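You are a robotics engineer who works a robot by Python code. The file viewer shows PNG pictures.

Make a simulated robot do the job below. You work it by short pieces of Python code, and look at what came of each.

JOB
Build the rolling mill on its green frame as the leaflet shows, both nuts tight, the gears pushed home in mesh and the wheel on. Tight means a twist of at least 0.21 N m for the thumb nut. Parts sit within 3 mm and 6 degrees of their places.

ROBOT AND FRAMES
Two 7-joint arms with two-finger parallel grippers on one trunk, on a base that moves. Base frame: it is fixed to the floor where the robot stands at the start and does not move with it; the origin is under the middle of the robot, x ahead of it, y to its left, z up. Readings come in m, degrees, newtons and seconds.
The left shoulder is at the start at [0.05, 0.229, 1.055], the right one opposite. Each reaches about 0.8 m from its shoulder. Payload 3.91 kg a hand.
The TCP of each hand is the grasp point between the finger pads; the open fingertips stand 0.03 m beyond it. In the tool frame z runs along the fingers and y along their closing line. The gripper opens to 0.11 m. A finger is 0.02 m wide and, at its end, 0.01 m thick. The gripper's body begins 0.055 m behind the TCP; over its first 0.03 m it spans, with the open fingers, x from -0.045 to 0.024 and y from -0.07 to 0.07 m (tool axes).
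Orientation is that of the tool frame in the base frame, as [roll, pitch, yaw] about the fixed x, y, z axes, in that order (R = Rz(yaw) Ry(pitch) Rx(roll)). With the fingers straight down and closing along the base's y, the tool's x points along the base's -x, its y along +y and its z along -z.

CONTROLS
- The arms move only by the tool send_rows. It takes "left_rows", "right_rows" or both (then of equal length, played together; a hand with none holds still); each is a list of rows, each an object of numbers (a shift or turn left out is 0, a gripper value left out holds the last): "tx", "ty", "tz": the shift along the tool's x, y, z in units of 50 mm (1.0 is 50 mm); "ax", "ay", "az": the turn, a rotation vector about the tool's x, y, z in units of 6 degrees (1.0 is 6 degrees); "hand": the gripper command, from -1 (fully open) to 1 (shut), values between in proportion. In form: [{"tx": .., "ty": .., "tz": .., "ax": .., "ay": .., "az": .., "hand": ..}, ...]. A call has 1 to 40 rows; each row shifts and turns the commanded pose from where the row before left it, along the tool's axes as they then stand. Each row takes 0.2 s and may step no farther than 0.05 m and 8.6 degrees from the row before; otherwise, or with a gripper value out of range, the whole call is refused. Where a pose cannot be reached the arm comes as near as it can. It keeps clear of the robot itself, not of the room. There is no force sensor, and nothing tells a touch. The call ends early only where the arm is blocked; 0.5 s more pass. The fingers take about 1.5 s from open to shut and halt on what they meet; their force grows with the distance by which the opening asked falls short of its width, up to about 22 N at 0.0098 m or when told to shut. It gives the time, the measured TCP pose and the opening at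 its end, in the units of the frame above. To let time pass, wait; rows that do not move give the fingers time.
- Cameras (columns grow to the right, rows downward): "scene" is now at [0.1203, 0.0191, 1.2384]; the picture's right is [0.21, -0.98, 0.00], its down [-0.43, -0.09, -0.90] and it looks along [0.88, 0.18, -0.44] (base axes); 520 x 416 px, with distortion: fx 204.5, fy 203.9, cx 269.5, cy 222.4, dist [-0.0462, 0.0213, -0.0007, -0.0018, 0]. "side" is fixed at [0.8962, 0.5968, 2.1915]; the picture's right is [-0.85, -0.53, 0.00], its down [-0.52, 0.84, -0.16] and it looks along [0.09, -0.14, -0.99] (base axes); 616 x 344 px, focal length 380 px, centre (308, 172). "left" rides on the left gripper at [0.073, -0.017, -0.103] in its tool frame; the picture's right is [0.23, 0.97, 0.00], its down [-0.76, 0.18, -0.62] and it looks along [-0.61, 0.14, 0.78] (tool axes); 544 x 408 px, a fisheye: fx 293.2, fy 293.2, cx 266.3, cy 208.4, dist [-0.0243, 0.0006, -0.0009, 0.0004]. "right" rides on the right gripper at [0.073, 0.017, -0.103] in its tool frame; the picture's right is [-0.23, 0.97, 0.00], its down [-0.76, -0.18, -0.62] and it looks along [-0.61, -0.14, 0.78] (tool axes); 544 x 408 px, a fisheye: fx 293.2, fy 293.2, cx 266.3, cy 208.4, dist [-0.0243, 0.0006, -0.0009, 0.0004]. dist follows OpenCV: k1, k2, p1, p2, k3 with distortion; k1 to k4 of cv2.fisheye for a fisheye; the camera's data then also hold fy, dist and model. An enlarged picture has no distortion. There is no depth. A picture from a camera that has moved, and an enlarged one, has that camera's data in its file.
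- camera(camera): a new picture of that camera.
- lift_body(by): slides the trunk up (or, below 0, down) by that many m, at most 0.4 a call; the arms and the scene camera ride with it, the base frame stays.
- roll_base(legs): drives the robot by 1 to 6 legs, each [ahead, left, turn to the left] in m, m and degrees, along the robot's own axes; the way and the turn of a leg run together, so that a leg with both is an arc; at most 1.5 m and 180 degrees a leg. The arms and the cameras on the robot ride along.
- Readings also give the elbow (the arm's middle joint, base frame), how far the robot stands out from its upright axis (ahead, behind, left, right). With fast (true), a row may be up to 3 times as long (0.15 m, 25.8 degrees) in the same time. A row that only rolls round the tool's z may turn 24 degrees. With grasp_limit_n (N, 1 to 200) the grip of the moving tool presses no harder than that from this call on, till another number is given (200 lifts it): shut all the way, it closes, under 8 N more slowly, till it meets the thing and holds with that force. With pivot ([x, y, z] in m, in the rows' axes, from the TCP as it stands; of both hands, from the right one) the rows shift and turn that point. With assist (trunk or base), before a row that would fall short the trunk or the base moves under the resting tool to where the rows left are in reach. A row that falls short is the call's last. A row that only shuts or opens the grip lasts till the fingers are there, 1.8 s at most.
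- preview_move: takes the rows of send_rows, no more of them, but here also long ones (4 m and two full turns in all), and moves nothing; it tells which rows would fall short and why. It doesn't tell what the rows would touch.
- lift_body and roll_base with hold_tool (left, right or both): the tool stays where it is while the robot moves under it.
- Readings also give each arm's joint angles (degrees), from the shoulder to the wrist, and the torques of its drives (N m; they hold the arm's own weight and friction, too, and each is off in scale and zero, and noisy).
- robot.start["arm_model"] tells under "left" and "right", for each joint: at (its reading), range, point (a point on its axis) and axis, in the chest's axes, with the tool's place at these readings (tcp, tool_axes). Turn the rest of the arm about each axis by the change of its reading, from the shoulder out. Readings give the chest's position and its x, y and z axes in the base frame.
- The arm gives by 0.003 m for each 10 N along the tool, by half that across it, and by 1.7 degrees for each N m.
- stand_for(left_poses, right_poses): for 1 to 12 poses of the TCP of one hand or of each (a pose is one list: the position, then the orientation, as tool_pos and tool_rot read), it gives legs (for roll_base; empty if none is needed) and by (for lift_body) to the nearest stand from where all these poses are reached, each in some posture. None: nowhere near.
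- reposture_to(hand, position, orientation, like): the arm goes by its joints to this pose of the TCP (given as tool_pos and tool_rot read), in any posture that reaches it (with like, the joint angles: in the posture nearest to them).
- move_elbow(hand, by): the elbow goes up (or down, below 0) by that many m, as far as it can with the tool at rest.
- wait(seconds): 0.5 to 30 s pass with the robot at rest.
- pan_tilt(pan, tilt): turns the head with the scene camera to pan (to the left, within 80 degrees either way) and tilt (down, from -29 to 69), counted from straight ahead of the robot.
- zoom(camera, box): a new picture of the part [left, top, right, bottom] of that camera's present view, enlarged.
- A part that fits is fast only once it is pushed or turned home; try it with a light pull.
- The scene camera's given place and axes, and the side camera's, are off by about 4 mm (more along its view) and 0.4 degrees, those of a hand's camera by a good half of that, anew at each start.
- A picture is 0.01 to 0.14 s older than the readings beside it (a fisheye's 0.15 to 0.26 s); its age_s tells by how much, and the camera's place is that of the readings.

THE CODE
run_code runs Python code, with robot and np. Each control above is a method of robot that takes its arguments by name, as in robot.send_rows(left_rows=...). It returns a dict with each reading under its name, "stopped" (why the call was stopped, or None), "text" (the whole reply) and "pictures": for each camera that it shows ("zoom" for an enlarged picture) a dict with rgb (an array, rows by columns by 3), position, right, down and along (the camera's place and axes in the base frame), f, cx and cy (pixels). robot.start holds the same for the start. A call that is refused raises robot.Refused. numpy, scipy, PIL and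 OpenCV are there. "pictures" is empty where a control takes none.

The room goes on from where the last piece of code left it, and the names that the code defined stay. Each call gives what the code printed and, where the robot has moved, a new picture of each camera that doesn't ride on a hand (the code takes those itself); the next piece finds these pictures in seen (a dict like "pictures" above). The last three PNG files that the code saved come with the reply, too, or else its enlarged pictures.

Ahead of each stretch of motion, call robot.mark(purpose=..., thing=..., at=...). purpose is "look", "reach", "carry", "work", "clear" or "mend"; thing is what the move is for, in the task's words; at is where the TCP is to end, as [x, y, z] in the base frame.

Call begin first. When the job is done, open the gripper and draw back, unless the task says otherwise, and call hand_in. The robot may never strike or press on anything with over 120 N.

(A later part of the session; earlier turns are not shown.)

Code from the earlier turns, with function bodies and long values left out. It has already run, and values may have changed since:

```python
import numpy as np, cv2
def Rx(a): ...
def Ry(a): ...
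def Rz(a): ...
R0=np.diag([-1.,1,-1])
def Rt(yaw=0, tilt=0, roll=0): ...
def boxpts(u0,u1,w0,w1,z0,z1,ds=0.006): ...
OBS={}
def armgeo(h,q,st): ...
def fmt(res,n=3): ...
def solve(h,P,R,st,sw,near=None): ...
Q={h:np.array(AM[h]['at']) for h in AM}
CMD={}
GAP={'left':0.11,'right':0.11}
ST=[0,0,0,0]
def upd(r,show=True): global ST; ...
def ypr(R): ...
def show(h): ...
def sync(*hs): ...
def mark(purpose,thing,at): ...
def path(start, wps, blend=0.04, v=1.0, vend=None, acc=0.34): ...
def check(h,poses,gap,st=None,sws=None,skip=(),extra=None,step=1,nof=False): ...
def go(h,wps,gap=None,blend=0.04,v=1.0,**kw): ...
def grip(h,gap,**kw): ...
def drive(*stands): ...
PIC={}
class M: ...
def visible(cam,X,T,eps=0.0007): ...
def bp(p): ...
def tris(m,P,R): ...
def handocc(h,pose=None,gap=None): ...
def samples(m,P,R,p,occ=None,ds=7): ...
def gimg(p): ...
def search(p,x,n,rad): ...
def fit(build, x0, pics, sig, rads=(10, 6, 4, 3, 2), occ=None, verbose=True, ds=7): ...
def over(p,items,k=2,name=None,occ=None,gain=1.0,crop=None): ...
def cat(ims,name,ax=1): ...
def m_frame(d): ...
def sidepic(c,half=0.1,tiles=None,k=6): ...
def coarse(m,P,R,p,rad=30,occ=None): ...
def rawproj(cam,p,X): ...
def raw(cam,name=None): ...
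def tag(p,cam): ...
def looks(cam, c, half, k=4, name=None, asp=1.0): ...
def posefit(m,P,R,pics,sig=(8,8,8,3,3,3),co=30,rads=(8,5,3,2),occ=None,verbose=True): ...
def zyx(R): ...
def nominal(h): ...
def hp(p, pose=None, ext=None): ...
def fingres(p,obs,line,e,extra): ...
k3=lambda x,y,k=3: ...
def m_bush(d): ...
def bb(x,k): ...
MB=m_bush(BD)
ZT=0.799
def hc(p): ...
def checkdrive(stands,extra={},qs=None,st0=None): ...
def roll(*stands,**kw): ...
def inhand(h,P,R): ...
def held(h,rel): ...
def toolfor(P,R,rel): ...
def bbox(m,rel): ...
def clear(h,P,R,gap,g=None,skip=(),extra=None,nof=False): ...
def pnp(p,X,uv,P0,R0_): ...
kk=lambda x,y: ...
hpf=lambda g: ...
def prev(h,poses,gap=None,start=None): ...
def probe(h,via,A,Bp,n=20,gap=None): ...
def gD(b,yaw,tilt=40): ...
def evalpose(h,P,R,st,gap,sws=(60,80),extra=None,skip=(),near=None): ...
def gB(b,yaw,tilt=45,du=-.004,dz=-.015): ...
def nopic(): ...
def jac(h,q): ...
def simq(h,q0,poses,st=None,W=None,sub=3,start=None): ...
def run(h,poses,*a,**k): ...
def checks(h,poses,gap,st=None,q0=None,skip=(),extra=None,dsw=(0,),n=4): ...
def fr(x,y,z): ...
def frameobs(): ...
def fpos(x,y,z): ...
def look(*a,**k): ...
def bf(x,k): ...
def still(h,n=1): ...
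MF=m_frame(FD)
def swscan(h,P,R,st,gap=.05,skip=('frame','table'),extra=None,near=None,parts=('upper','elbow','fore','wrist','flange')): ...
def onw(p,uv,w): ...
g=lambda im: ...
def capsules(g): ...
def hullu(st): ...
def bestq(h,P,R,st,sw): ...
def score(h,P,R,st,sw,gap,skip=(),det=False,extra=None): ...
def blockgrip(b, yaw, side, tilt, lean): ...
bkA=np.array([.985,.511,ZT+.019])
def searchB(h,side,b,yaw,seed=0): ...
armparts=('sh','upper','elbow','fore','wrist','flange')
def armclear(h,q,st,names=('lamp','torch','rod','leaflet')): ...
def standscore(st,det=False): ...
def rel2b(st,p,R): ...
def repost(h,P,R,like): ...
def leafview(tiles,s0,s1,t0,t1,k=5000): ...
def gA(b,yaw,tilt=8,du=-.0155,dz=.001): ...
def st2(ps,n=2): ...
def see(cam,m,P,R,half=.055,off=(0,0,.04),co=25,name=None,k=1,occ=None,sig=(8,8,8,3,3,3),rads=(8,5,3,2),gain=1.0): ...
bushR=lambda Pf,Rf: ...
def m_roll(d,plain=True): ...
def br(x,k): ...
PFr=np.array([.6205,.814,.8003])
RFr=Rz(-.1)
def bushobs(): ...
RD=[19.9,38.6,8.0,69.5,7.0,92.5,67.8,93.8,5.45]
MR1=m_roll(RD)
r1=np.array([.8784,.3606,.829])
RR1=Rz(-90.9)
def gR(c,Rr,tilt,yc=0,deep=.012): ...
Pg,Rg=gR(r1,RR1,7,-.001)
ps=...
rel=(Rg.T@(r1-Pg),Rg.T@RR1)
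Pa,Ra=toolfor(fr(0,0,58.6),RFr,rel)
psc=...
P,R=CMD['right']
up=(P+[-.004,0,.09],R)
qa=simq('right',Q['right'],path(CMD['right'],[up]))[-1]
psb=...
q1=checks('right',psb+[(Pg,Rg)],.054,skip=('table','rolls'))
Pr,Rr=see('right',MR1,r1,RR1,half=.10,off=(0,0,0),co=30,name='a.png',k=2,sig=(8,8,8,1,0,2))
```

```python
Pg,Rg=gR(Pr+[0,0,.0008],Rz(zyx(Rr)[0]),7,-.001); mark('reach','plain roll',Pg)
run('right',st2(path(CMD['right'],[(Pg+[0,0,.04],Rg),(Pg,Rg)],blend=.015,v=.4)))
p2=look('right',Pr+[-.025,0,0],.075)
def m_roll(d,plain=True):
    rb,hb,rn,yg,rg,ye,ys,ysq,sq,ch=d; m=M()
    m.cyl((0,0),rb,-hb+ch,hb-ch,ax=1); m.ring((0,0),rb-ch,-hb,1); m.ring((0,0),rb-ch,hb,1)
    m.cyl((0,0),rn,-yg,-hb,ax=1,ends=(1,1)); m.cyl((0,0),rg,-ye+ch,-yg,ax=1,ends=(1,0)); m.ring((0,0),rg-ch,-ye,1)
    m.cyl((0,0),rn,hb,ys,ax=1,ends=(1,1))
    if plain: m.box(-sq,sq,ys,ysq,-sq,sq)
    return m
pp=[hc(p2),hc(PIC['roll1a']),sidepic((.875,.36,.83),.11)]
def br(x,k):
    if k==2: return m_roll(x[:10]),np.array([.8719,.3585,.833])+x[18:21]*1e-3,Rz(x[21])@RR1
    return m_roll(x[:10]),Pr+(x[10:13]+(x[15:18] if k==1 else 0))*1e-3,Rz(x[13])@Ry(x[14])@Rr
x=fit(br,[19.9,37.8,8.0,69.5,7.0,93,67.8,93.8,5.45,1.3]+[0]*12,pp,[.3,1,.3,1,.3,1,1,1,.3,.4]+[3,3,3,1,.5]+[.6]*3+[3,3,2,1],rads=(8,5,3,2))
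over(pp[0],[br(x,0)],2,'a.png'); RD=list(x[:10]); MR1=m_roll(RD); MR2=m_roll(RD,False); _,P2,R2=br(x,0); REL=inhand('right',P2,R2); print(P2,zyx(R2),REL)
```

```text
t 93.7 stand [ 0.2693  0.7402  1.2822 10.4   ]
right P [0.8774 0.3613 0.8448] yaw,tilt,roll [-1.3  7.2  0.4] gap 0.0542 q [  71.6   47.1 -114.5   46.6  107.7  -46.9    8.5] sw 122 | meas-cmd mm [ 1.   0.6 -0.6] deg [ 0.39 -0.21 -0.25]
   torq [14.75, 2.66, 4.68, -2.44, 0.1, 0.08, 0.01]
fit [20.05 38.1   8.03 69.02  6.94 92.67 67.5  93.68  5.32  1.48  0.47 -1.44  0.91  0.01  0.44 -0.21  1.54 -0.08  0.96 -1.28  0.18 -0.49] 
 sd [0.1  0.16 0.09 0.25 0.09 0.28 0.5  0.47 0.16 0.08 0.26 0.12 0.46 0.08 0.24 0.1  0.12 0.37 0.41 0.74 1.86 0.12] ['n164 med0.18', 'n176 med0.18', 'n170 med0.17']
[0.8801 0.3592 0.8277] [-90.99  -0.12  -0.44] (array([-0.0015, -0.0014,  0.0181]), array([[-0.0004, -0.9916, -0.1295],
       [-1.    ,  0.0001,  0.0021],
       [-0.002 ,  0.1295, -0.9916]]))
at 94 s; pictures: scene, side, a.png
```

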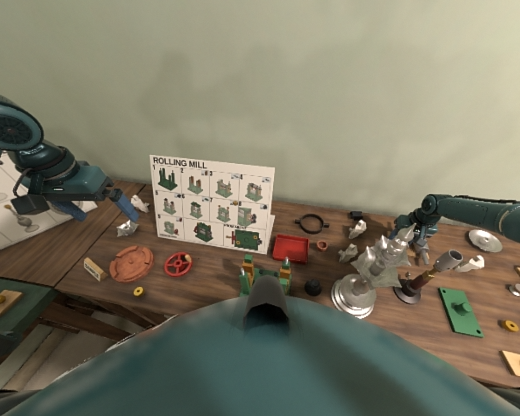

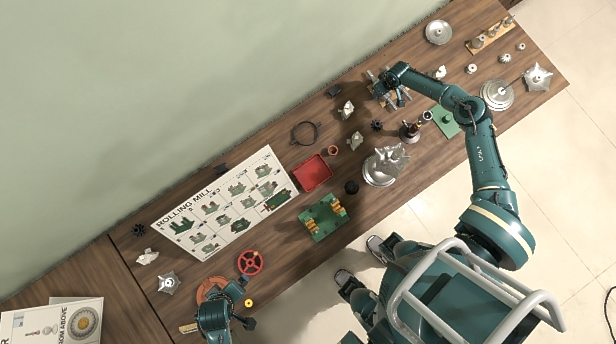

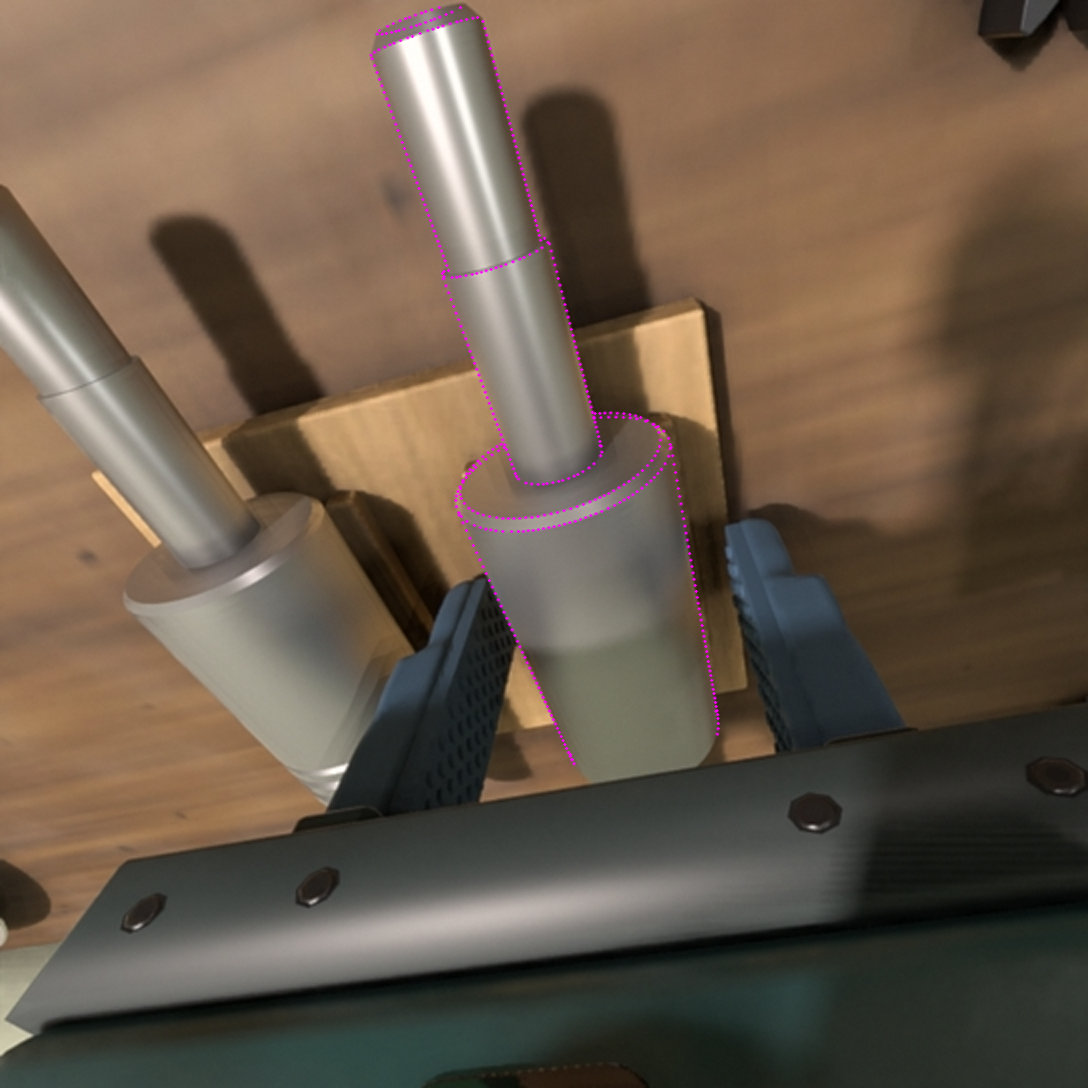

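```python
grip('right',0); REL=(REL[0]*[1,0,1],REL[1]); P,R=CMD['right']
mark('carry','plain roll',toolfor(fr(0,0,58.6),RFr,REL)[0])
run('right',st2(path(CMD['right'],[(P+[0,0,.04],R)],v=.35)))
P3,R3=see('right',MR1,*held('right',REL),half=.075,off=(0,-.025,0),co=10,name='a.png',sig=(4,4,4,.3,3,2)); REL2=inhand('right',P3,R3); print(REL2[0],REL[0],zyx(REL[1].T@REL2[1])); REL=REL2
Pa,Ra=toolfor(fr(0,0,180),RFr,REL); P,R=CMD['right']
psc=path((P,R),[(P+[-.003,0,.11],R),(np.array([.85,.54,1.08]),Rt(15,7)),(np.array([.76,.74,1.08]),Rt(60,7)),(Pa+[0,0,.05],Ra,.6),(Pa,Ra,.3)],blend=[.08,.08,.08,.04,0],v=.6)
q2=checks('right',psc,.04,dsw=(0,-15),skip=('table','rolls'),extra=bbox(MR1,REL))
```

```text
right P [0.8772 0.3604 0.845 ] yaw,tilt,roll [-1.5  7.5 -0.1] gap 0.0431 q [  71.8   47.2 -114.8   47.   107.2  -46.6    9.2] sw 122 | meas-cmd mm [ 0.8 -0.3 -0.4] deg [-0.11 -0.5  -0.51]
   torq [15.05, 1.16, 5.31, -0.46, 0.83, 0.07, 0.05]
t 96.1 stand [ 0.271   0.7404  1.2851 10.4   ]
right P [0.8765 0.3615 0.8845] yaw,tilt,roll [-1.3  7.2  0. ] gap 0.0399 q [  78.3   51.2 -117.1   54.6  104.6  -49.4   13. ] sw 120 | meas-cmd mm [ 0.1  0.8 -0.9] deg [-0.  -0.2 -0.3]
   torq [19.1, 1.99, 7.58, -3.38, 0.05, 0.36, 0.0]
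fit [ 0.75 -0.15 -1.45  0.    0.16  0.  ] 
 sd [0.08 0.17 0.47 0.3  0.44 0.14] ['n167 med0.19']
  pose [0.8799 0.3603 0.8653] [-90.99  -0.12  -0.6 ]
[-0.001  -0.0003  0.0204] [-0.0015 -0.      0.0181] [ 0.   -0.   -0.16]
  rows 31 sw [120 110 107 107 107 107 107 107] margin 29 err 0.0000 qend [  95   16 -113  111   85  -60   16]
   dsw 0 part@30/frame 3, part@30/bushes 44, part@14/lamp 53, part@0/torchknob 55
   dsw -15 part@30/frame 3, fore@30/lamp 31, part@30/bushes 44, part@0/torchknob 55
at 96 s; pictures: scene, side, a.png
```

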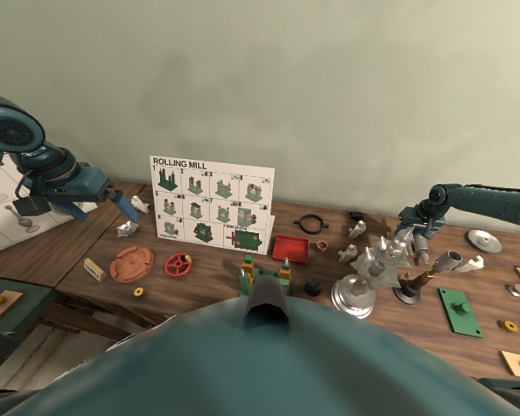

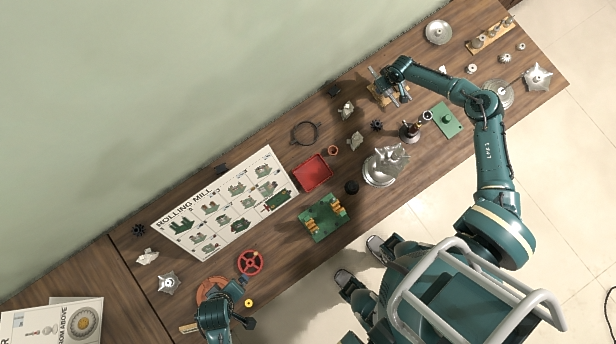

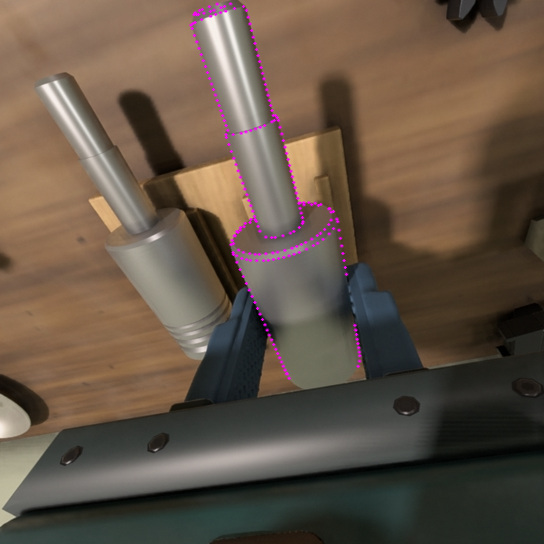

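```python
pA=PIC['last']
upd(robot.wait(seconds=1.0)); show('right')
P3,R3=see('right',MR1,*held('right',REL),half=.075,off=(0,-.025,0),co=0,sig=(4,4,4,.3,3,2)); REL2=inhand('right',P3,R3); print(REL2[0],REL[0],zyx(REL[1].T@REL2[1]))
pB=PIC['last']; print(pA['cx'],pB['cx'],pA['cy'],pB['cy'],pA['f'],pB['f'])
a=over(pA,[],2,crop=(150,0,420,420)); b=over(pB,[],2,crop=(150,0,420,420)); c=over(p2,[],2,crop=(150,0,420,420)); cat([c,a,b],'a.png')
```

```text
t 97.1 stand [ 0.2709  0.7404  1.2851 10.4   ]
right P [0.8765 0.3617 0.8844] yaw,tilt,roll [-1.3  7.2  0. ] gap 0.0399 q [  78.3   51.2 -117.1   54.6  104.6  -49.4   12.9] sw 120 | meas-cmd mm [ 0.1  1.  -1. ] deg [-0.  -0.2 -0.3]
   torq [19.65, 2.24, 7.46, -3.17, 0.02, 0.31, 0.0]
fit [ 0.02  0.03  0.06  0.   -0.02  0.01] 
 sd [0.08 0.16 0.46 0.3  0.42 0.14] ['n167 med0.20']
  pose [0.8799 0.3603 0.8654] [-90.98  -0.12  -0.57]
[-0.0011 -0.0003  0.0203] [-0.001  -0.0003  0.0204] [0.01 0.   0.02]
309.0 311.2 350.7 355.6 310.3 316.0
at 97 s; pictures: scene, side, z.png, a.png
```

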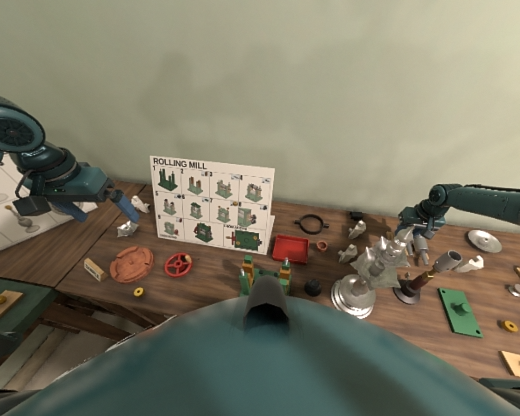

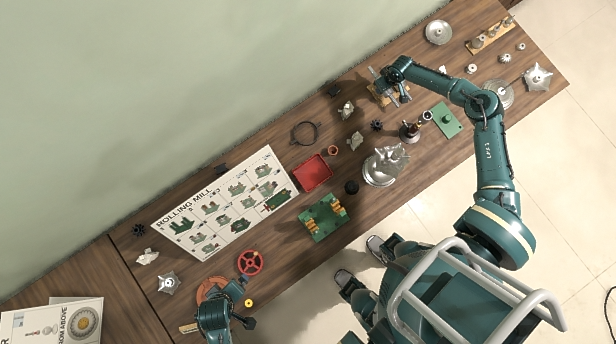

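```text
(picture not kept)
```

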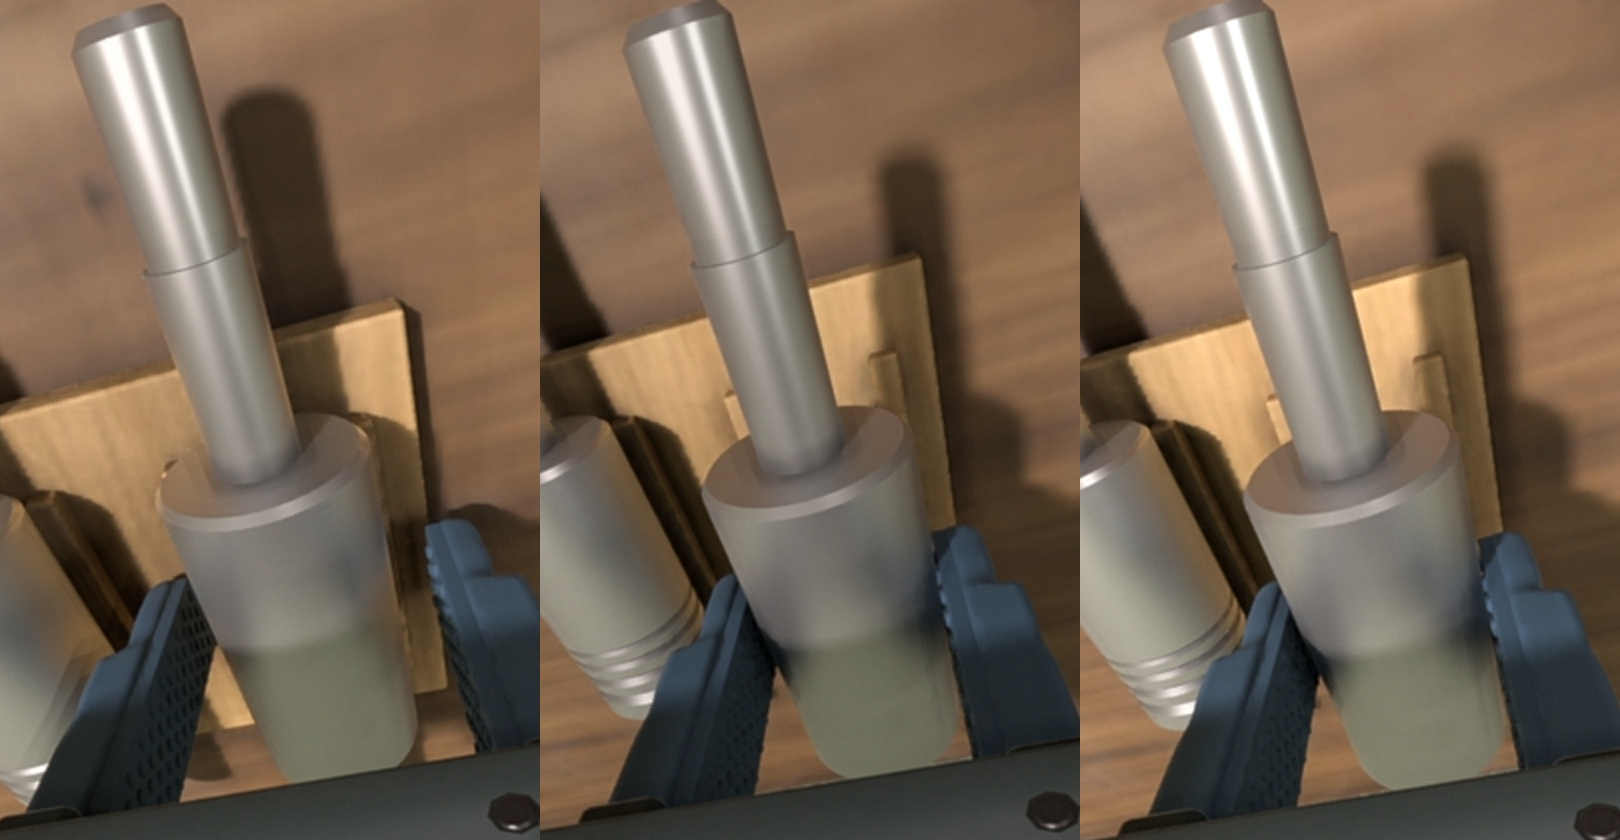

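```python
def bushes_t(Pf,Rf): return np.concatenate([tris(MB,Pf+Rf@[0,b*.0529,.0422],Rf) for b in(1,-1)])
def merge(*items):
    m=M()
    for mm,P,R in items:
        f=lambda v:R@v+np.array(P,float)
        m.T+=[tuple(f(v) for v in t) for t in mm.T]; m.E+=[(f(a),f(b)) for a,b in mm.E]; m.C+=[(f(a),f(b),r) for a,b,r in mm.C]
    return m
run('right',st2(psc))
print('elbow',fmt([r for r in clear('right',*CMD['right'],.04,armgeo('right',Q['right'],ST)) if r[1] in armparts]))
P3,R3=see('right',MR1,*held('right',REL),half=.075,off=(0,-.025,0),co=0,sig=(4,4,4,3,.3,2),name='a.png'); REL2=inhand('right',P3,R3); print(REL2[0],REL[0],zyx(REL[1].T@REL2[1])); REL=REL2
Pf,Rf=see('right',MF,PFr,RFr,half=.09,off=(0,-.02,.11),occ=np.concatenate([tris(MR1,P3,R3),bushes_t(PFr,RFr)]),name='b.png',k=2)
print('roll in frame mm',(P3-Pf)@Rf*1e3,zyx(Rf.T@R3))
```

```text
t 103.8 stand [ 0.2702  0.7417  1.2856 10.4   ]
right P [0.6228 0.811  1.0007] yaw,tilt,roll [89.5  8.1  0.1] gap 0.0399 q [  95.5   15.8 -114.   110.2   85.   -59.4   15.6] sw 108 | meas-cmd mm [2.6 0.7 0.3] deg [ 0.5  -0.02 -0.38]
   torq [17.64, 0.24, 10.7, -0.19, 0.07, 0.3, 0.02]
elbow fore/lamp 81, flange/frame 131, flange/bushes 175
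fit [-0.01 -0.01  0.01 -0.05  0.   -0.05] 
 sd [0.16 0.09 0.5  0.46 0.3  0.15] ['n176 med0.27']
  pose [0.6205 0.814  0.9803] [-0.15 -0.   -0.05]
[-0.001  -0.0003  0.0204] [-0.001  -0.0003  0.0204] [-0.05 -0.   -0.05]
fit [-0.33 -0.47 -0.64 -0.29  0.01  0.05] 
 sd [0.17 0.13 0.56 0.07 0.1  0.11] ['n217 med0.54']
  pose [0.6209 0.8127 0.799 ] [-0.05  0.01 -0.29]
roll in frame mm [ -0.4358   0.3558 181.3328] [-0.1  -0.01  0.25]
at 104 s; pictures: scene, side, a.png, b.png
```

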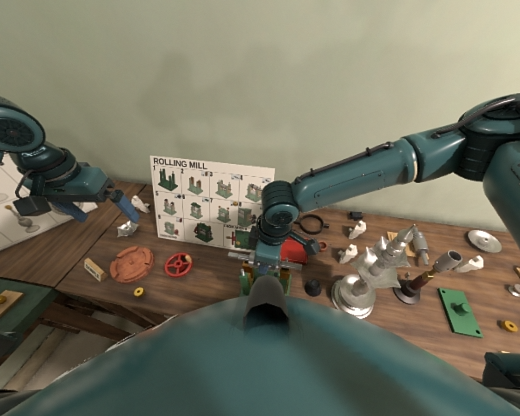

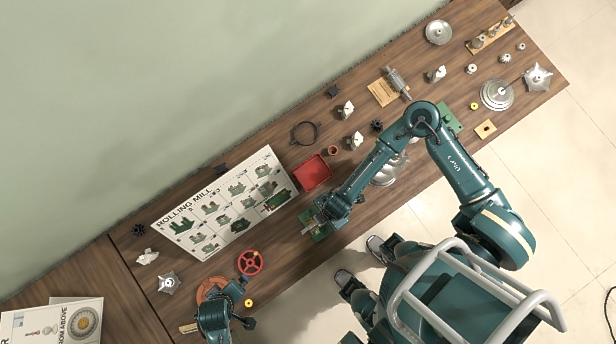

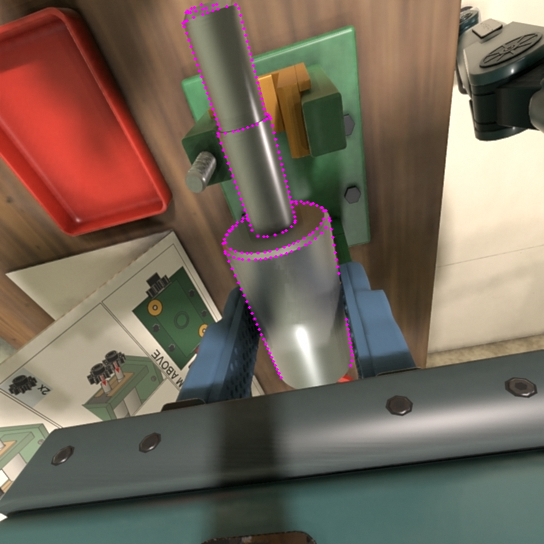

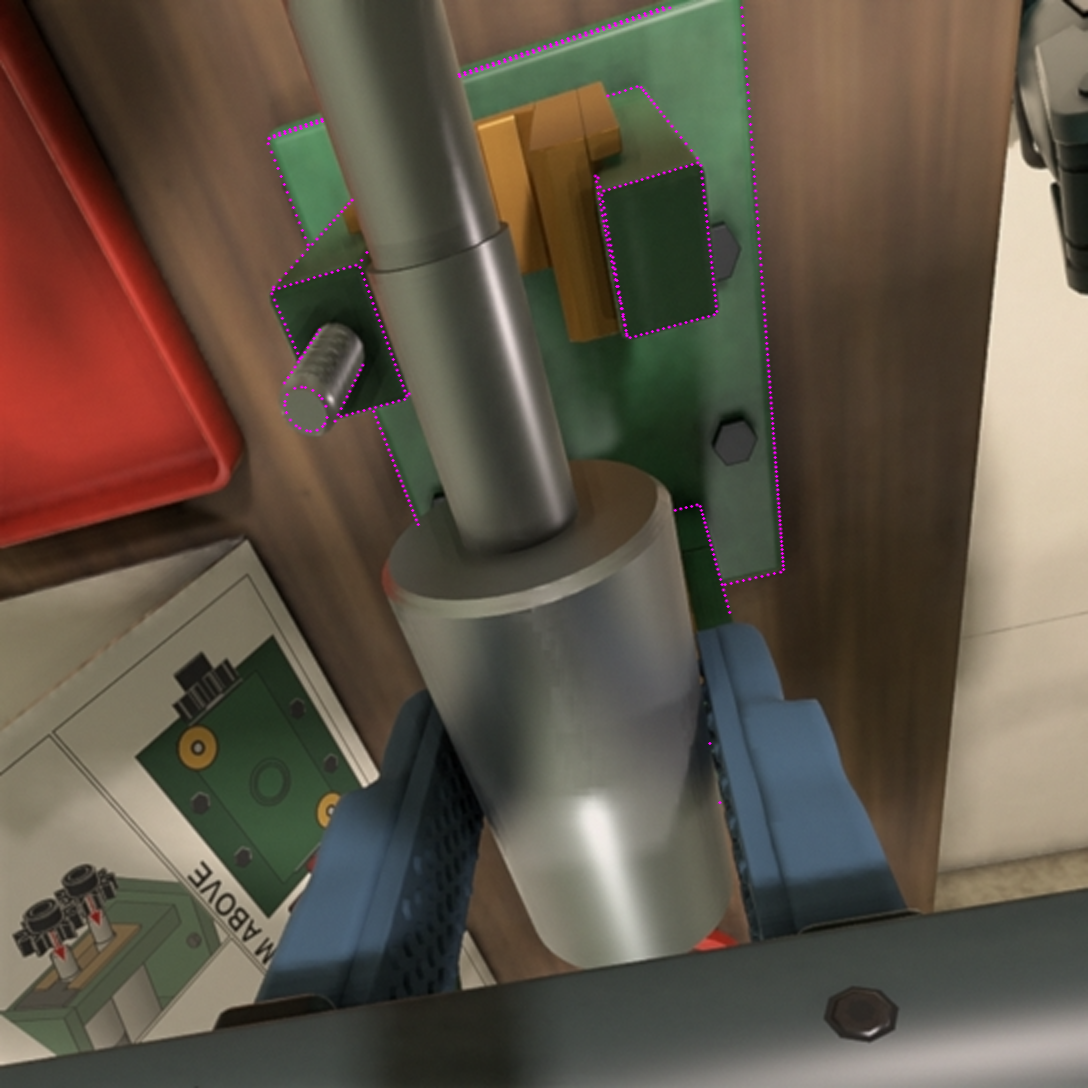

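```python
def elbow_to(h,sw):
    e0=armgeo(h,Q[h],ST)['E']; e1=armgeo(h,solve(h,*CMD[h],ST,sw),ST)['E']; upd(robot.move_elbow(hand=h,by=float(e1[2]-e0[2])),False); show(h)
elbow_to('right',127)
A=toolfor(fpos(0,-.3,140),Rz(zyx(Rf)[0])@Rx(-.25),REL); Bq=(A[0]-[0,0,.082],A[1])
checks('right',path(CMD['right'],[A,Bq]),.04,dsw=(0,-8),skip=('table','rolls'))
run('right',st2(path(CMD['right'],[A],v=.3)))
P3,R3=held('right',REL)
MFB=merge((MF,(0,0,0),np.eye(3)),(MB,(0,52.9,42.2),np.eye(3)),(MB,(0,-53.5,42.2),np.eye(3)))
Pf,Rf=see('right',MFB,Pf,Rf,half=.06,off=(0,-.045,.11),occ=tris(MR1,P3,R3),name='b.png',k=2,co=10)
print('roll in frame mm',(P3-Pf)@Rf*1e3,zyx(Rf.T@R3))
Pb,Rb=posefit(MB,fpos(0,-53.5,42.2),Rf,hc(PIC['last']),sig=(1,1,.2,.3,.3,1),co=0,rads=(4,3,2),occ=np.concatenate([tris(MR1,P3,R3),tris(MF,Pf,Rf)])); print((Pb-Pf)@Rf*1e3)
```

```text
right P [0.6229 0.8105 1.0009] yaw,tilt,roll [89.5  8.   0.1] gap 0.0399 q [ 110.4    7.1 -128.9  110.3   97.3  -42.4   15. ] sw 129 | meas-cmd mm [2.7 0.2 0.5] deg [ 0.4  -0.02 -0.38]
   torq [16.81, 2.19, 9.11, -2.44, -0.08, 0.32, -0.04]
  rows 6 sw [129 130 130 131 131 131 131] margin 8 err 0.0000 qend [  95    0 -139   99   83  -34   21]
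   dsw 0 body@5/frame 7, body@5/bushes 13, elbow@5/lamp 75, f-@5/tray 77
   dsw -8 body@5/frame 7, body@5/bushes 13, elbow@5/lamp 50, f-@5/tray 77
t 106.2 stand [ 0.2703  0.7401  1.2858 10.4   ]
right P [0.623  0.8104 0.9592] yaw,tilt,roll [89.6  7.8  0.2] gap 0.0399 q [ 100.7    8.5 -127.8  107.2   87.4  -44.9   17.5] sw 122 | meas-cmd mm [2.3 0.9 0.2] deg [ 0.41  0.08 -0.36]
   torq [17.89, 0.67, 9.11, -0.67, 0.03, 0.4, 0.04]
fit [ 0.02 -0.64 -0.74 -0.01 -0.12 -0.13] 
 sd [0.11 0.08 0.19 0.04 0.06 0.07] ['n406 med0.54']
  pose [0.6207 0.8141 0.8002] [-0.18 -0.1  -0.31]
roll in frame mm [  0.4416  -1.6873 138.7312] [0.14 0.1  0.06]
fit [-0.14 -0.18 -0.09 -0.2   0.06  0.2 ] 
 sd [0.21 0.11 0.18 0.1  0.18 0.17] ['n116 med0.32']
[ -0.1361 -53.681   42.1102]
at 106 s; pictures: scene, side, b.png
```

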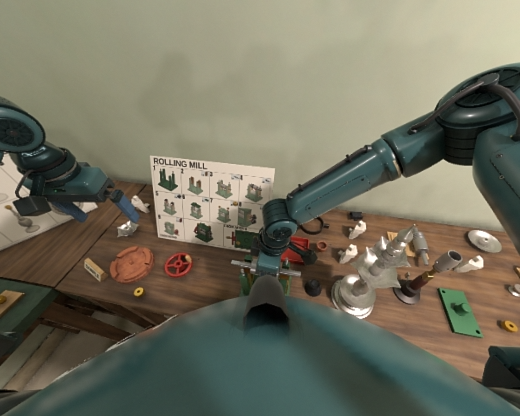

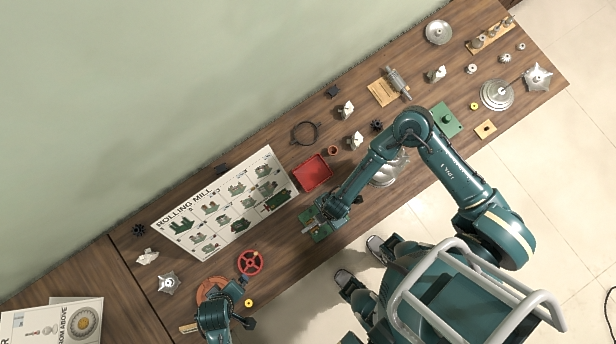

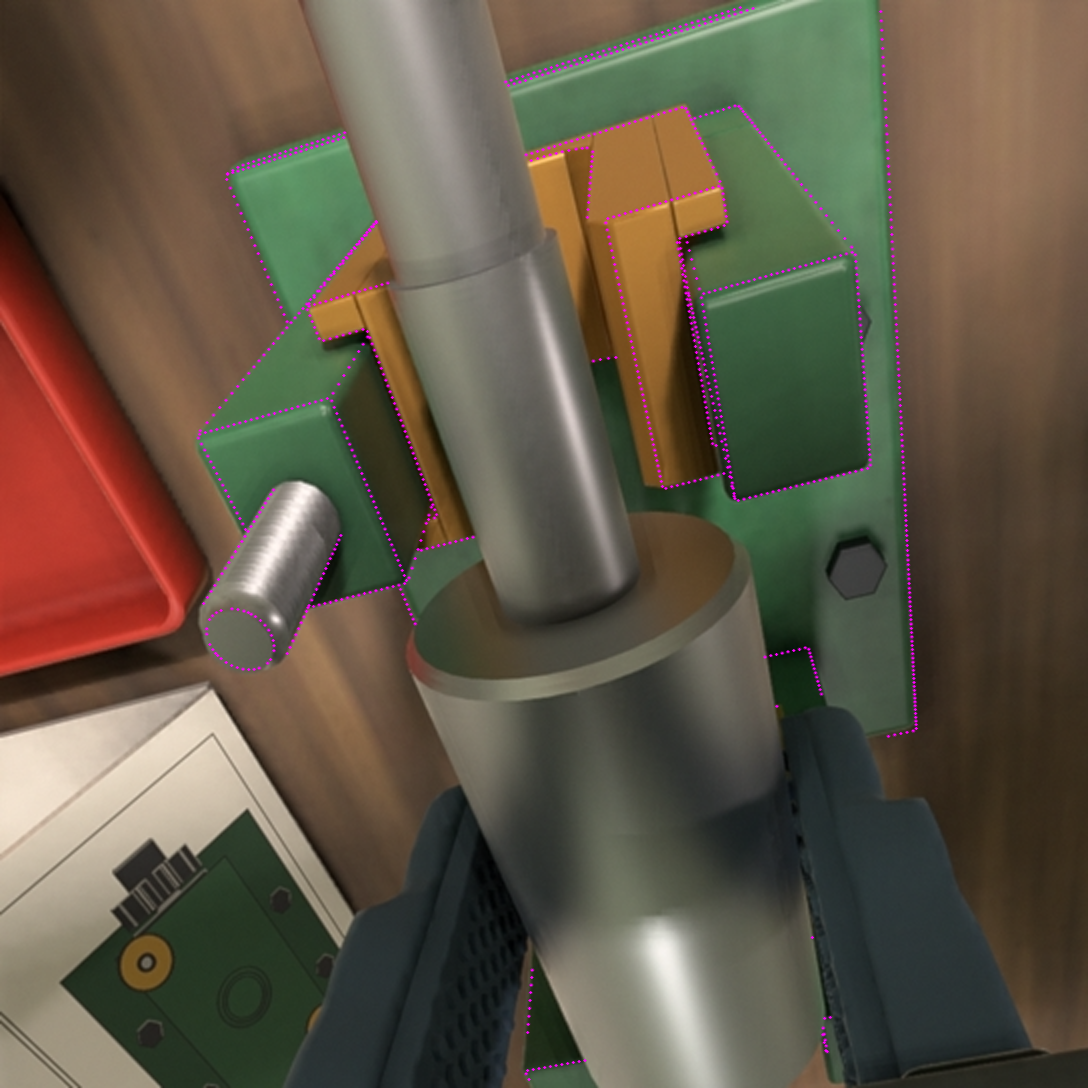

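```python
def elb(h='right'): print('  arm',fmt([r for r in clear(h,*CMD[h],.04,armgeo(h,Q[h],ST)) if r[1] in armparts]))
P,R=CMD['right']; d=np.array([-.0004,.0014,0])
run('right',st2(path(CMD['right'],[(P+d-[0,0,.001],R,.1),(P+d-[0,0,.040],R,.15)],blend=.001))); elb()
P3,R3=see('right',MR1,*held('right',REL),half=.075,off=(0,-.025,0),co=0,sig=(4,4,4,3,.3,2),occ=tris(MFB,Pf,Rf),name='a.png'); print(inhand('right',P3,R3)[0],REL[0])
Pf,Rf=see('right',MFB,Pf,Rf,half=.06,off=(0,-.045,.10),occ=tris(MR1,P3,R3),name='b.png',co=10)
print('roll in frame mm',(P3-Pf)@Rf*1e3,zyx(Rf.T@R3))
checks('right',path(CMD['right'],[(CMD['right'][0]-[0,0,.04],R)]),.04,dsw=(0,-5),skip=('table','rolls'))
```

```text
t 108.1 stand [ 0.2705  0.7401  1.2858 10.4   ]
right P [0.6221 0.8124 0.9189] yaw,tilt,roll [89.6  7.7  0.1] gap 0.0399 q [  93.1    8.1 -127.9  103.1   80.6  -45.6   18.8] sw 118 | meas-cmd mm [ 1.8  1.5 -0.1] deg [ 0.31 -0.02 -0.38]
   torq [16.4, -0.8, 9.27, 0.77, 0.28, 0.44, 0.01]
  arm flange/frame 53, elbow/lamp 66, flange/bushes 94
fit [-0.06  0.04  0.2   0.29  0.   -0.31] 
 sd [0.16 0.09 0.58 0.53 0.3  0.15] ['n112 med0.39']
  pose [0.6205 0.8146 0.8992] [-0.36  0.    0.04]
[-0.0011 -0.0003  0.0202] [-0.001  -0.0003  0.0204]
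fit [-0.51  0.02 -0.32 -0.07  0.27 -0.1 ] 
 sd [0.14 0.09 0.15 0.05 0.07 0.08] ['n384 med0.47']
  pose [0.621  0.8139 0.7999] [-0.29  0.17 -0.37]
roll in frame mm [-0.8146  0.0019 99.2866] [-0.07 -0.17  0.41]
  rows 4 sw [118 118 118 118 118] margin 17 err 0.0000 qend [  88    6 -130   98   77  -43   19]
   dsw 0 body@3/frame 9, body@3/bushes 15, elbow@3/lamp 39, f-@3/tray 78
   dsw -5 body@3/frame 9, body@3/bushes 15, elbow@3/lamp 24, f-@3/tray 78
at 108 s; pictures: scene, side, a.png, b.png
```

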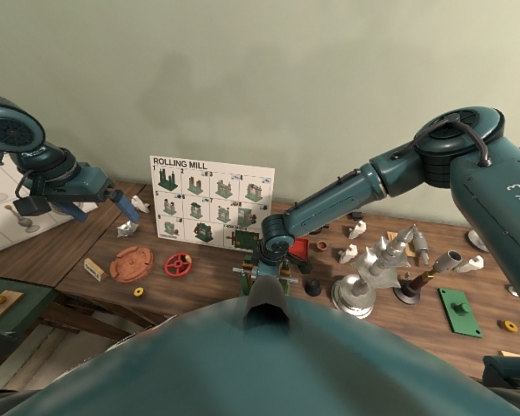

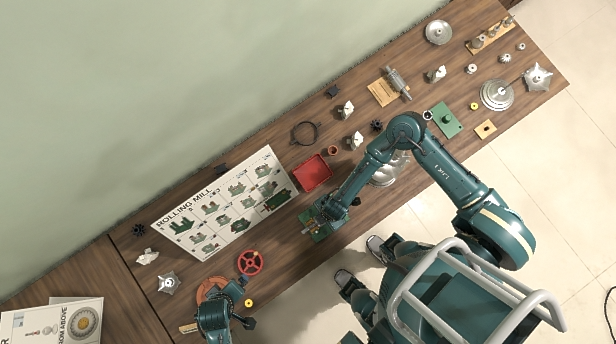

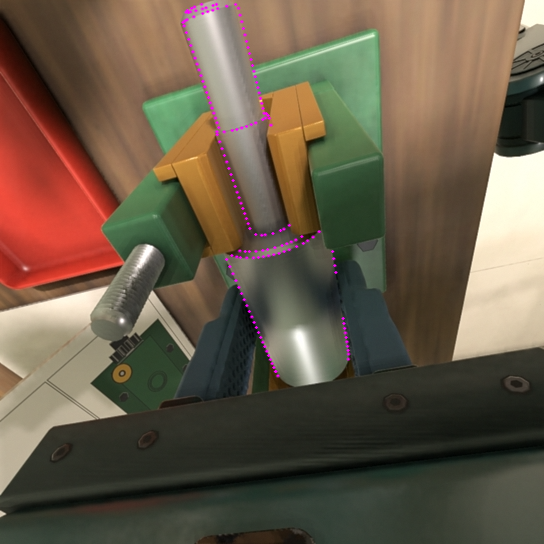

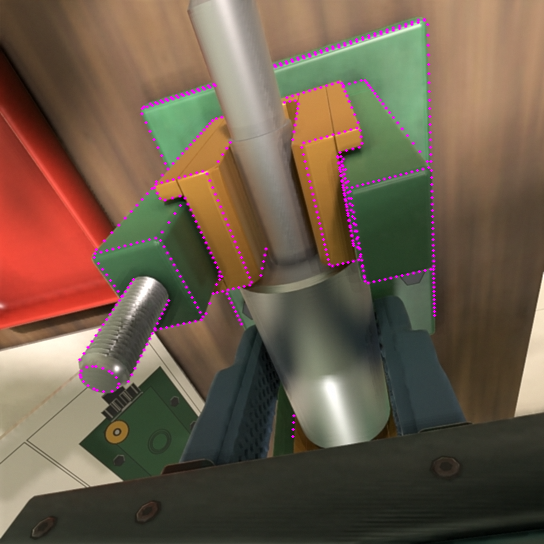

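```python
P,R=CMD['right']
run('right',st2(path(CMD['right'],[(P+[.0003,0,-.030],R,.25),(P+[.0004,0,-.0417],R,.1)],blend=.001))); elb()
P3,R3=held('right',REL)
Pf,Rf=see('right',MFB,Pf,Rf,half=.05,off=(0,-.055,.085),occ=tris(MR1,P3,R3),name='b.png',co=6)
P3,R3=see('right',MR1,*held('right',REL),half=.075,off=(0,-.025,0),co=0,sig=(1,1,2,1,.3,1),occ=tris(MFB,Pf,Rf),name='a.png'); print(inhand('right',P3,R3)[0],REL[0])
print('roll in frame mm',(P3-Pf)@Rf*1e3,zyx(Rf.T@R3))
```

```text
t 109.8 stand [ 0.2703  0.7404  1.2819 10.4   ]
right P [0.6224 0.8128 0.8798] yaw,tilt,roll [89.6  7.7  0.1] gap 0.0399 q [  86.4    8.3 -127.2   98.7   76.1  -46.2   17.8] sw 114 | meas-cmd mm [1.8 1.9 2.5] deg [ 0.31 -0.02 -0.38]
   torq [15.63, -0.11, 8.01, 0.21, -0.03, 0.41, -0.04]
  arm flange/frame 21, elbow/lamp 28, flange/bushes 57
fit [ 0.11 -0.14 -2.93 -0.18 -0.07 -0.24] 
 sd [0.16 0.07 0.08 0.04 0.07 0.09] ['n438 med0.90']
  pose [0.6215 0.8139 0.7972] [-0.53  0.1  -0.55]
fit [ 0.27  0.   -0.46 -0.71  0.   -0.65] 
 sd [0.22 0.1  0.63 0.59 0.3  0.19] ['n87 med0.41']
  pose [0.6212 0.8145 0.8568] [-0.7  -0.   -0.96]
[-0.001  -0.0006  0.0208] [-0.001  -0.0003  0.0204]
roll in frame mm [-0.4087  0.0278 59.6353] [-0.18 -0.1  -0.41]
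at 110 s; pictures: scene, side, b.png, a.png
```

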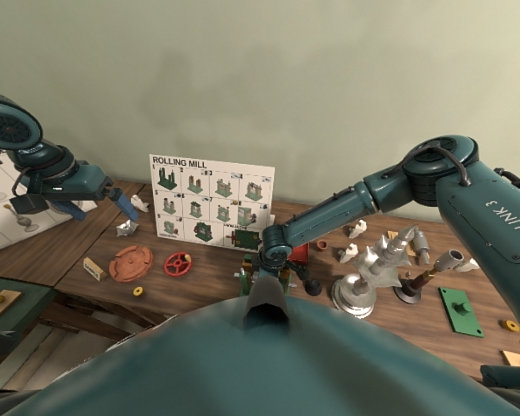

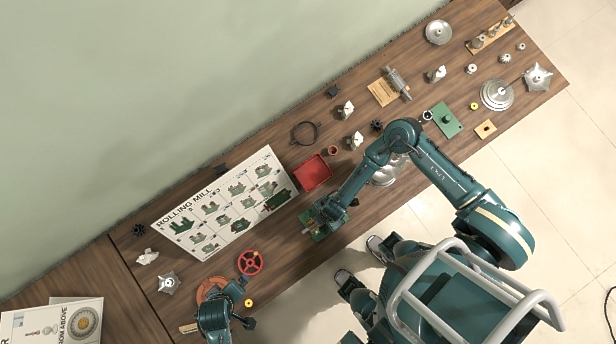

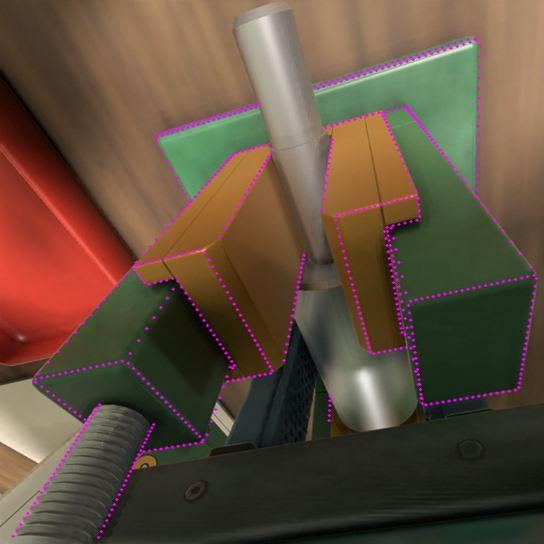

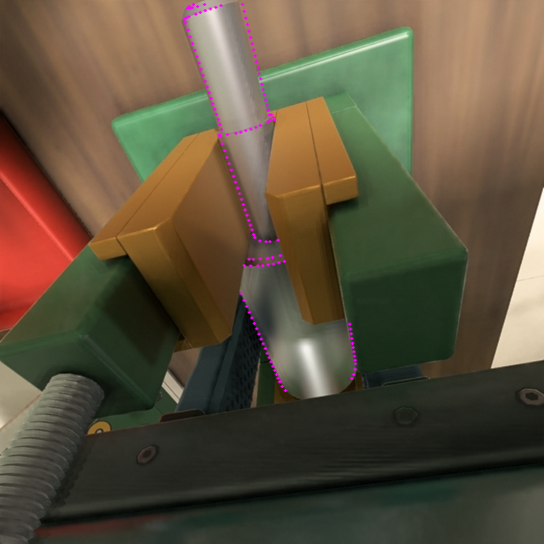

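```python
P,R=CMD['right']; mark('clear','plain roll',P+[0,0,.15]); grip('right',.054)
OBS['rolls']=np.vstack([boxpts(.84,.92,.272,.313,ZT,.849,.008),boxpts(.783,.947,.283,.303,.82,.837,.008)])
r2=np.array([.879,.2915,.8277]); RR2=Rz(-91)
Pg,Rg=gR(r2,RR2,14,-.0034,deep=.011)
ps=path(CMD['right'],[(P+[0,0,.14],R,.7),(np.array([.76,.74,1.08]),Rt(60,8)),(np.array([.85,.54,1.08]),Rt(15,12)),(Pg+[-.012,.02,.2],Rg),(Pg+[-.008,0,.062],Rg,.6)],blend=[.04,.08,.08,.08,0])
q1=checks('right',ps+[(Pg,Rg)],.054,dsw=(0,-10),skip=('table','rolls')); t=prev('right',ps+[(Pg,Rg)]); print(t)
if t.startswith('every'):
    mark('reach','grooved roll',Pg); run('right',st2(ps)); elb()
    Pr,Rr=see('right',MR2,r2,RR2,half=.10,off=(0,-.01,0),co=30,name='a.png',sig=(8,8,8,.01,.4,2))
```

```text
right P [0.6235 0.8121 0.8784] yaw,tilt,roll [89.7  7.7  0.1] gap 0.0536 q [  86.1    8.2 -127.3   98.4   75.9  -46.    17.7] sw 114 | meas-cmd mm [2.8 1.2 1.1] deg [ 0.31 -0.02 -0.28]
   torq [13.94, 0.05, 6.37, 0.34, -0.01, 0.09, 0.03]
  rows 26 sw [115 114 114 113 110 116 126 131] margin 17 err 0.0000 qend [  73   53 -123   46  119  -37   -3]
   dsw 0 body@0/frame 10, f+u@0/bushes 19, elbow@0/lamp 31, cam@22/torch 44
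   dsw -10 elbow@0/lamp 5, body@0/frame 10, f+u@0/bushes 19, cam@22/torch 44
every row is in reach
t 116.1 stand [ 0.2699  0.7412  1.2862 10.4   ]
right P [0.8637 0.292  0.9068] yaw,tilt,roll [-1.  14.2 -0.1] gap 0.0536 q [  81.5   61.9 -119.5   60.   104.7  -42.1    6.8] sw 122 | meas-cmd mm [ 0.7  0.3 -1.3] deg [-0.1  -0.2  -0.02]
   torq [12.91, 2.1, 5.34, -2.04, -0.05, 0.29, 0.05]
  arm fore/torch 93, flange/rolls 145, flange/stone3 155
fit [-0.9  -0.    1.62  0.    0.37 -0.3 ] 
 sd [0.13 0.13 0.34 0.01 0.25 0.13] ['n166 med0.16']
  pose [0.8783 0.2924 0.8294] [-91.3   -0.01  -0.37]
at 116 s; pictures: scene, side, a.png
```

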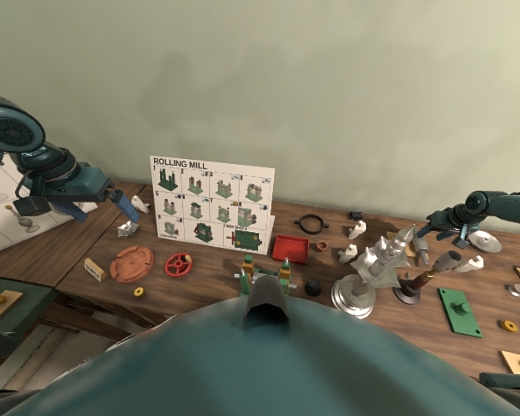

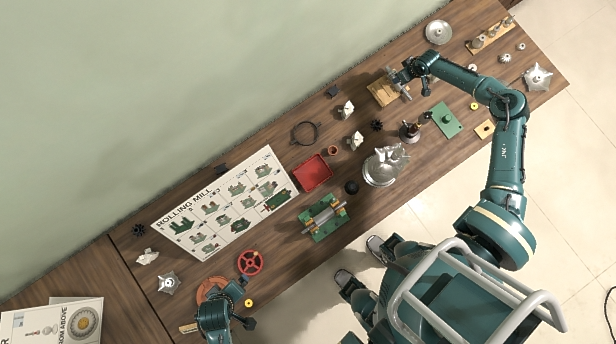

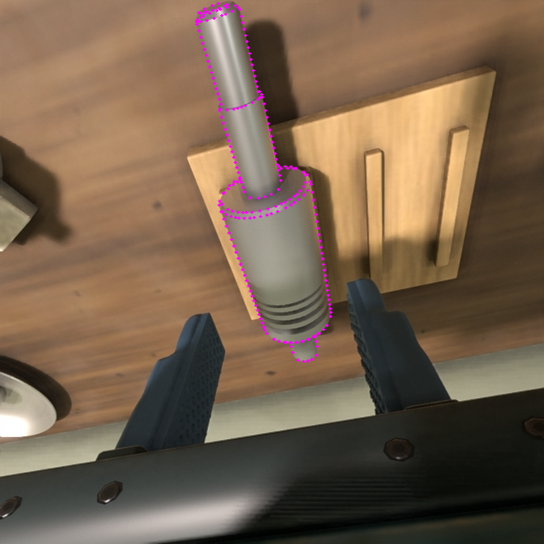

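```python
Pg,Rg=gR(Pr-[0,.0005,0],Rz(zyx(Rr)[0]),14,-.0034,deep=.014); mark('reach','grooved roll',Pg)
run('right',st2(path(CMD['right'],[(Pg+[0,0,.04],Rg),(Pg,Rg)],blend=.015,v=.4)))
P2,R2=see('right',MR2,Pr,Rr,half=.075,off=(0,-.025,0),co=10,sig=(4,4,4,.01,.4,2)); REL=inhand('right',P2,R2); print(REL[0])
def shut(h,n=2):
    r=upd(robot.send_rows(**{h+'_rows':[{'hand':1.0}]+[{'tx':0.0}]*n}),False); GAP[h]=0; show(h); return r
if abs(REL[0][1])<.002:
    shut('right'); REL=(REL[0]*[1,0,1],REL[1]); P,R=CMD['right']
    mark('carry','grooved roll',toolfor(fr(0,0,100),RFr,REL)[0])
    run('right',st2(path(CMD['right'],[(P+[0,0,.04],R)],v=.35)))
    P3,R3=see('right',MR2,*held('right',REL),half=.075,off=(0,-.025,0),co=10,name='a.png',sig=(4,4,4,.01,3,2)); REL2=inhand('right',P3,R3); print(REL2[0],REL[0],zyx(REL[1].T@REL2[1])); REL=REL2
    Pa,Ra=toolfor(fr(0,-.3,180),RFr,REL); P,R=CMD['right']
    psc=path((P,R),[(P+[-.003,0,.11],R),(np.array([.85,.54,1.08]),Rt(15,14)),(np.array([.76,.74,1.08]),Rt(60,14)),(Pa+[0,0,.05],Ra,.6),(Pa,Ra,.3)],blend=[.08,.08,.08,.04,0],v=.6)
    q2=checks('right',psc,.04,dsw=(0,-8),skip=('table','rolls'),extra=bbox(MR2,REL))
    checks('right',path((Pa,Ra),[(Pa-[0,0,.08],Ra)]),.054,q0=q2,dsw=(0,5),skip=('table','rolls'))
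```

```text
t 117.6 stand [ 0.2699  0.7411  1.2862 10.4   ]
right P [0.8708 0.2926 0.8445] yaw,tilt,roll [-1.6 14.2 -0.1] gap 0.0536 q [  68.6   53.4 -113.7   45.2  112.5  -38.3   -1.3] sw 125 | meas-cmd mm [-0.3  0.5 -0.4] deg [-0.1  -0.2  -0.32]
   torq [12.89, 3.7, 4.48, -3.02, 0.15, 0.25, -0.05]
fit [ 1.18  0.22 -1.17  0.    0.08  0.34] 
 sd [0.07 0.13 0.27 0.01 0.25 0.13] ['n187 med0.15']
  pose [0.8795 0.2918 0.8285] [-90.96  -0.01  -0.44]
[-0.0043 -0.0001  0.018 ]
right P [0.871  0.2925 0.8443] yaw,tilt,roll [-1.6 14.2 -0.1] gap 0.0433 q [  68.6   53.4 -113.7   45.2  112.5  -38.3   -1.3] sw 125 | meas-cmd mm [-0.1  0.4 -0.6] deg [-0.1  -0.2  -0.32]
   torq [13.51, 4.14, 4.33, -2.66, 0.15, 0.2, 0.0]
t 120.1 stand [ 0.2709  0.7406  1.2853 10.4   ]
right P [0.8724 0.2918 0.8829] yaw,tilt,roll [-1.5 14.2  0. ] gap 0.0398 q [  77.1   58.2 -118.1   53.8  108.5  -40.7    3.7] sw 123 | meas-cmd mm [ 1.4 -0.3 -2. ] deg [-0.  -0.2 -0.2]
   torq [17.34, 2.67, 7.66, -3.84, 0.16, 0.61, -0.04]
fit [ 1.49 -0.07 -2.02  0.    1.5   0.21] 
 sd [0.15 0.22 0.46 0.01 0.48 0.19] ['n165 med0.29']
  pose [0.8788 0.2921 0.8635] [-90.76  -0.03  -1.95]
[-0.0023  0.0002  0.0226] [-0.0043 -0.      0.018 ] [ 0.21 -0.02 -1.5 ]
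  rows 33 sw [123 110 106 106 107 107 107 107] margin 27 err 0.0000 qend [  95   22 -115  115   79  -52   17]
   dsw 0 part@32/frame 3, part@32/bushes 44, cam@1/torch 50, cam@16/lamp 55
   dsw -8 part@32/frame 3, fore@32/lamp 40, part@32/bushes 44, cam@1/torch 50
  rows 5 sw [107 107 107 107 107 107] margin 27 err 0.0000 qend [  85   19 -120  108   69  -47   19]
   dsw 0 body@4/frame 4, fore@4/lamp 14, f-u@4/bushes 18, f-@4/tray 95
   dsw 5 body@4/frame 4, f-u@4/bushes 18, fore@4/lamp 28, f-@4/tray 95
at 120 s; pictures: scene, side, z.png, a.png
```

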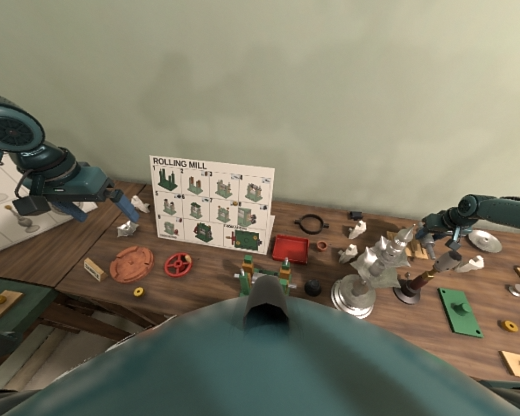

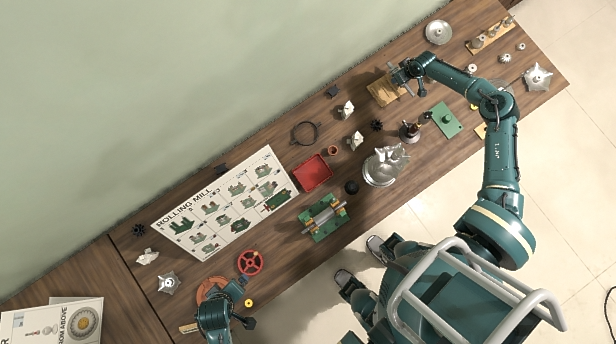

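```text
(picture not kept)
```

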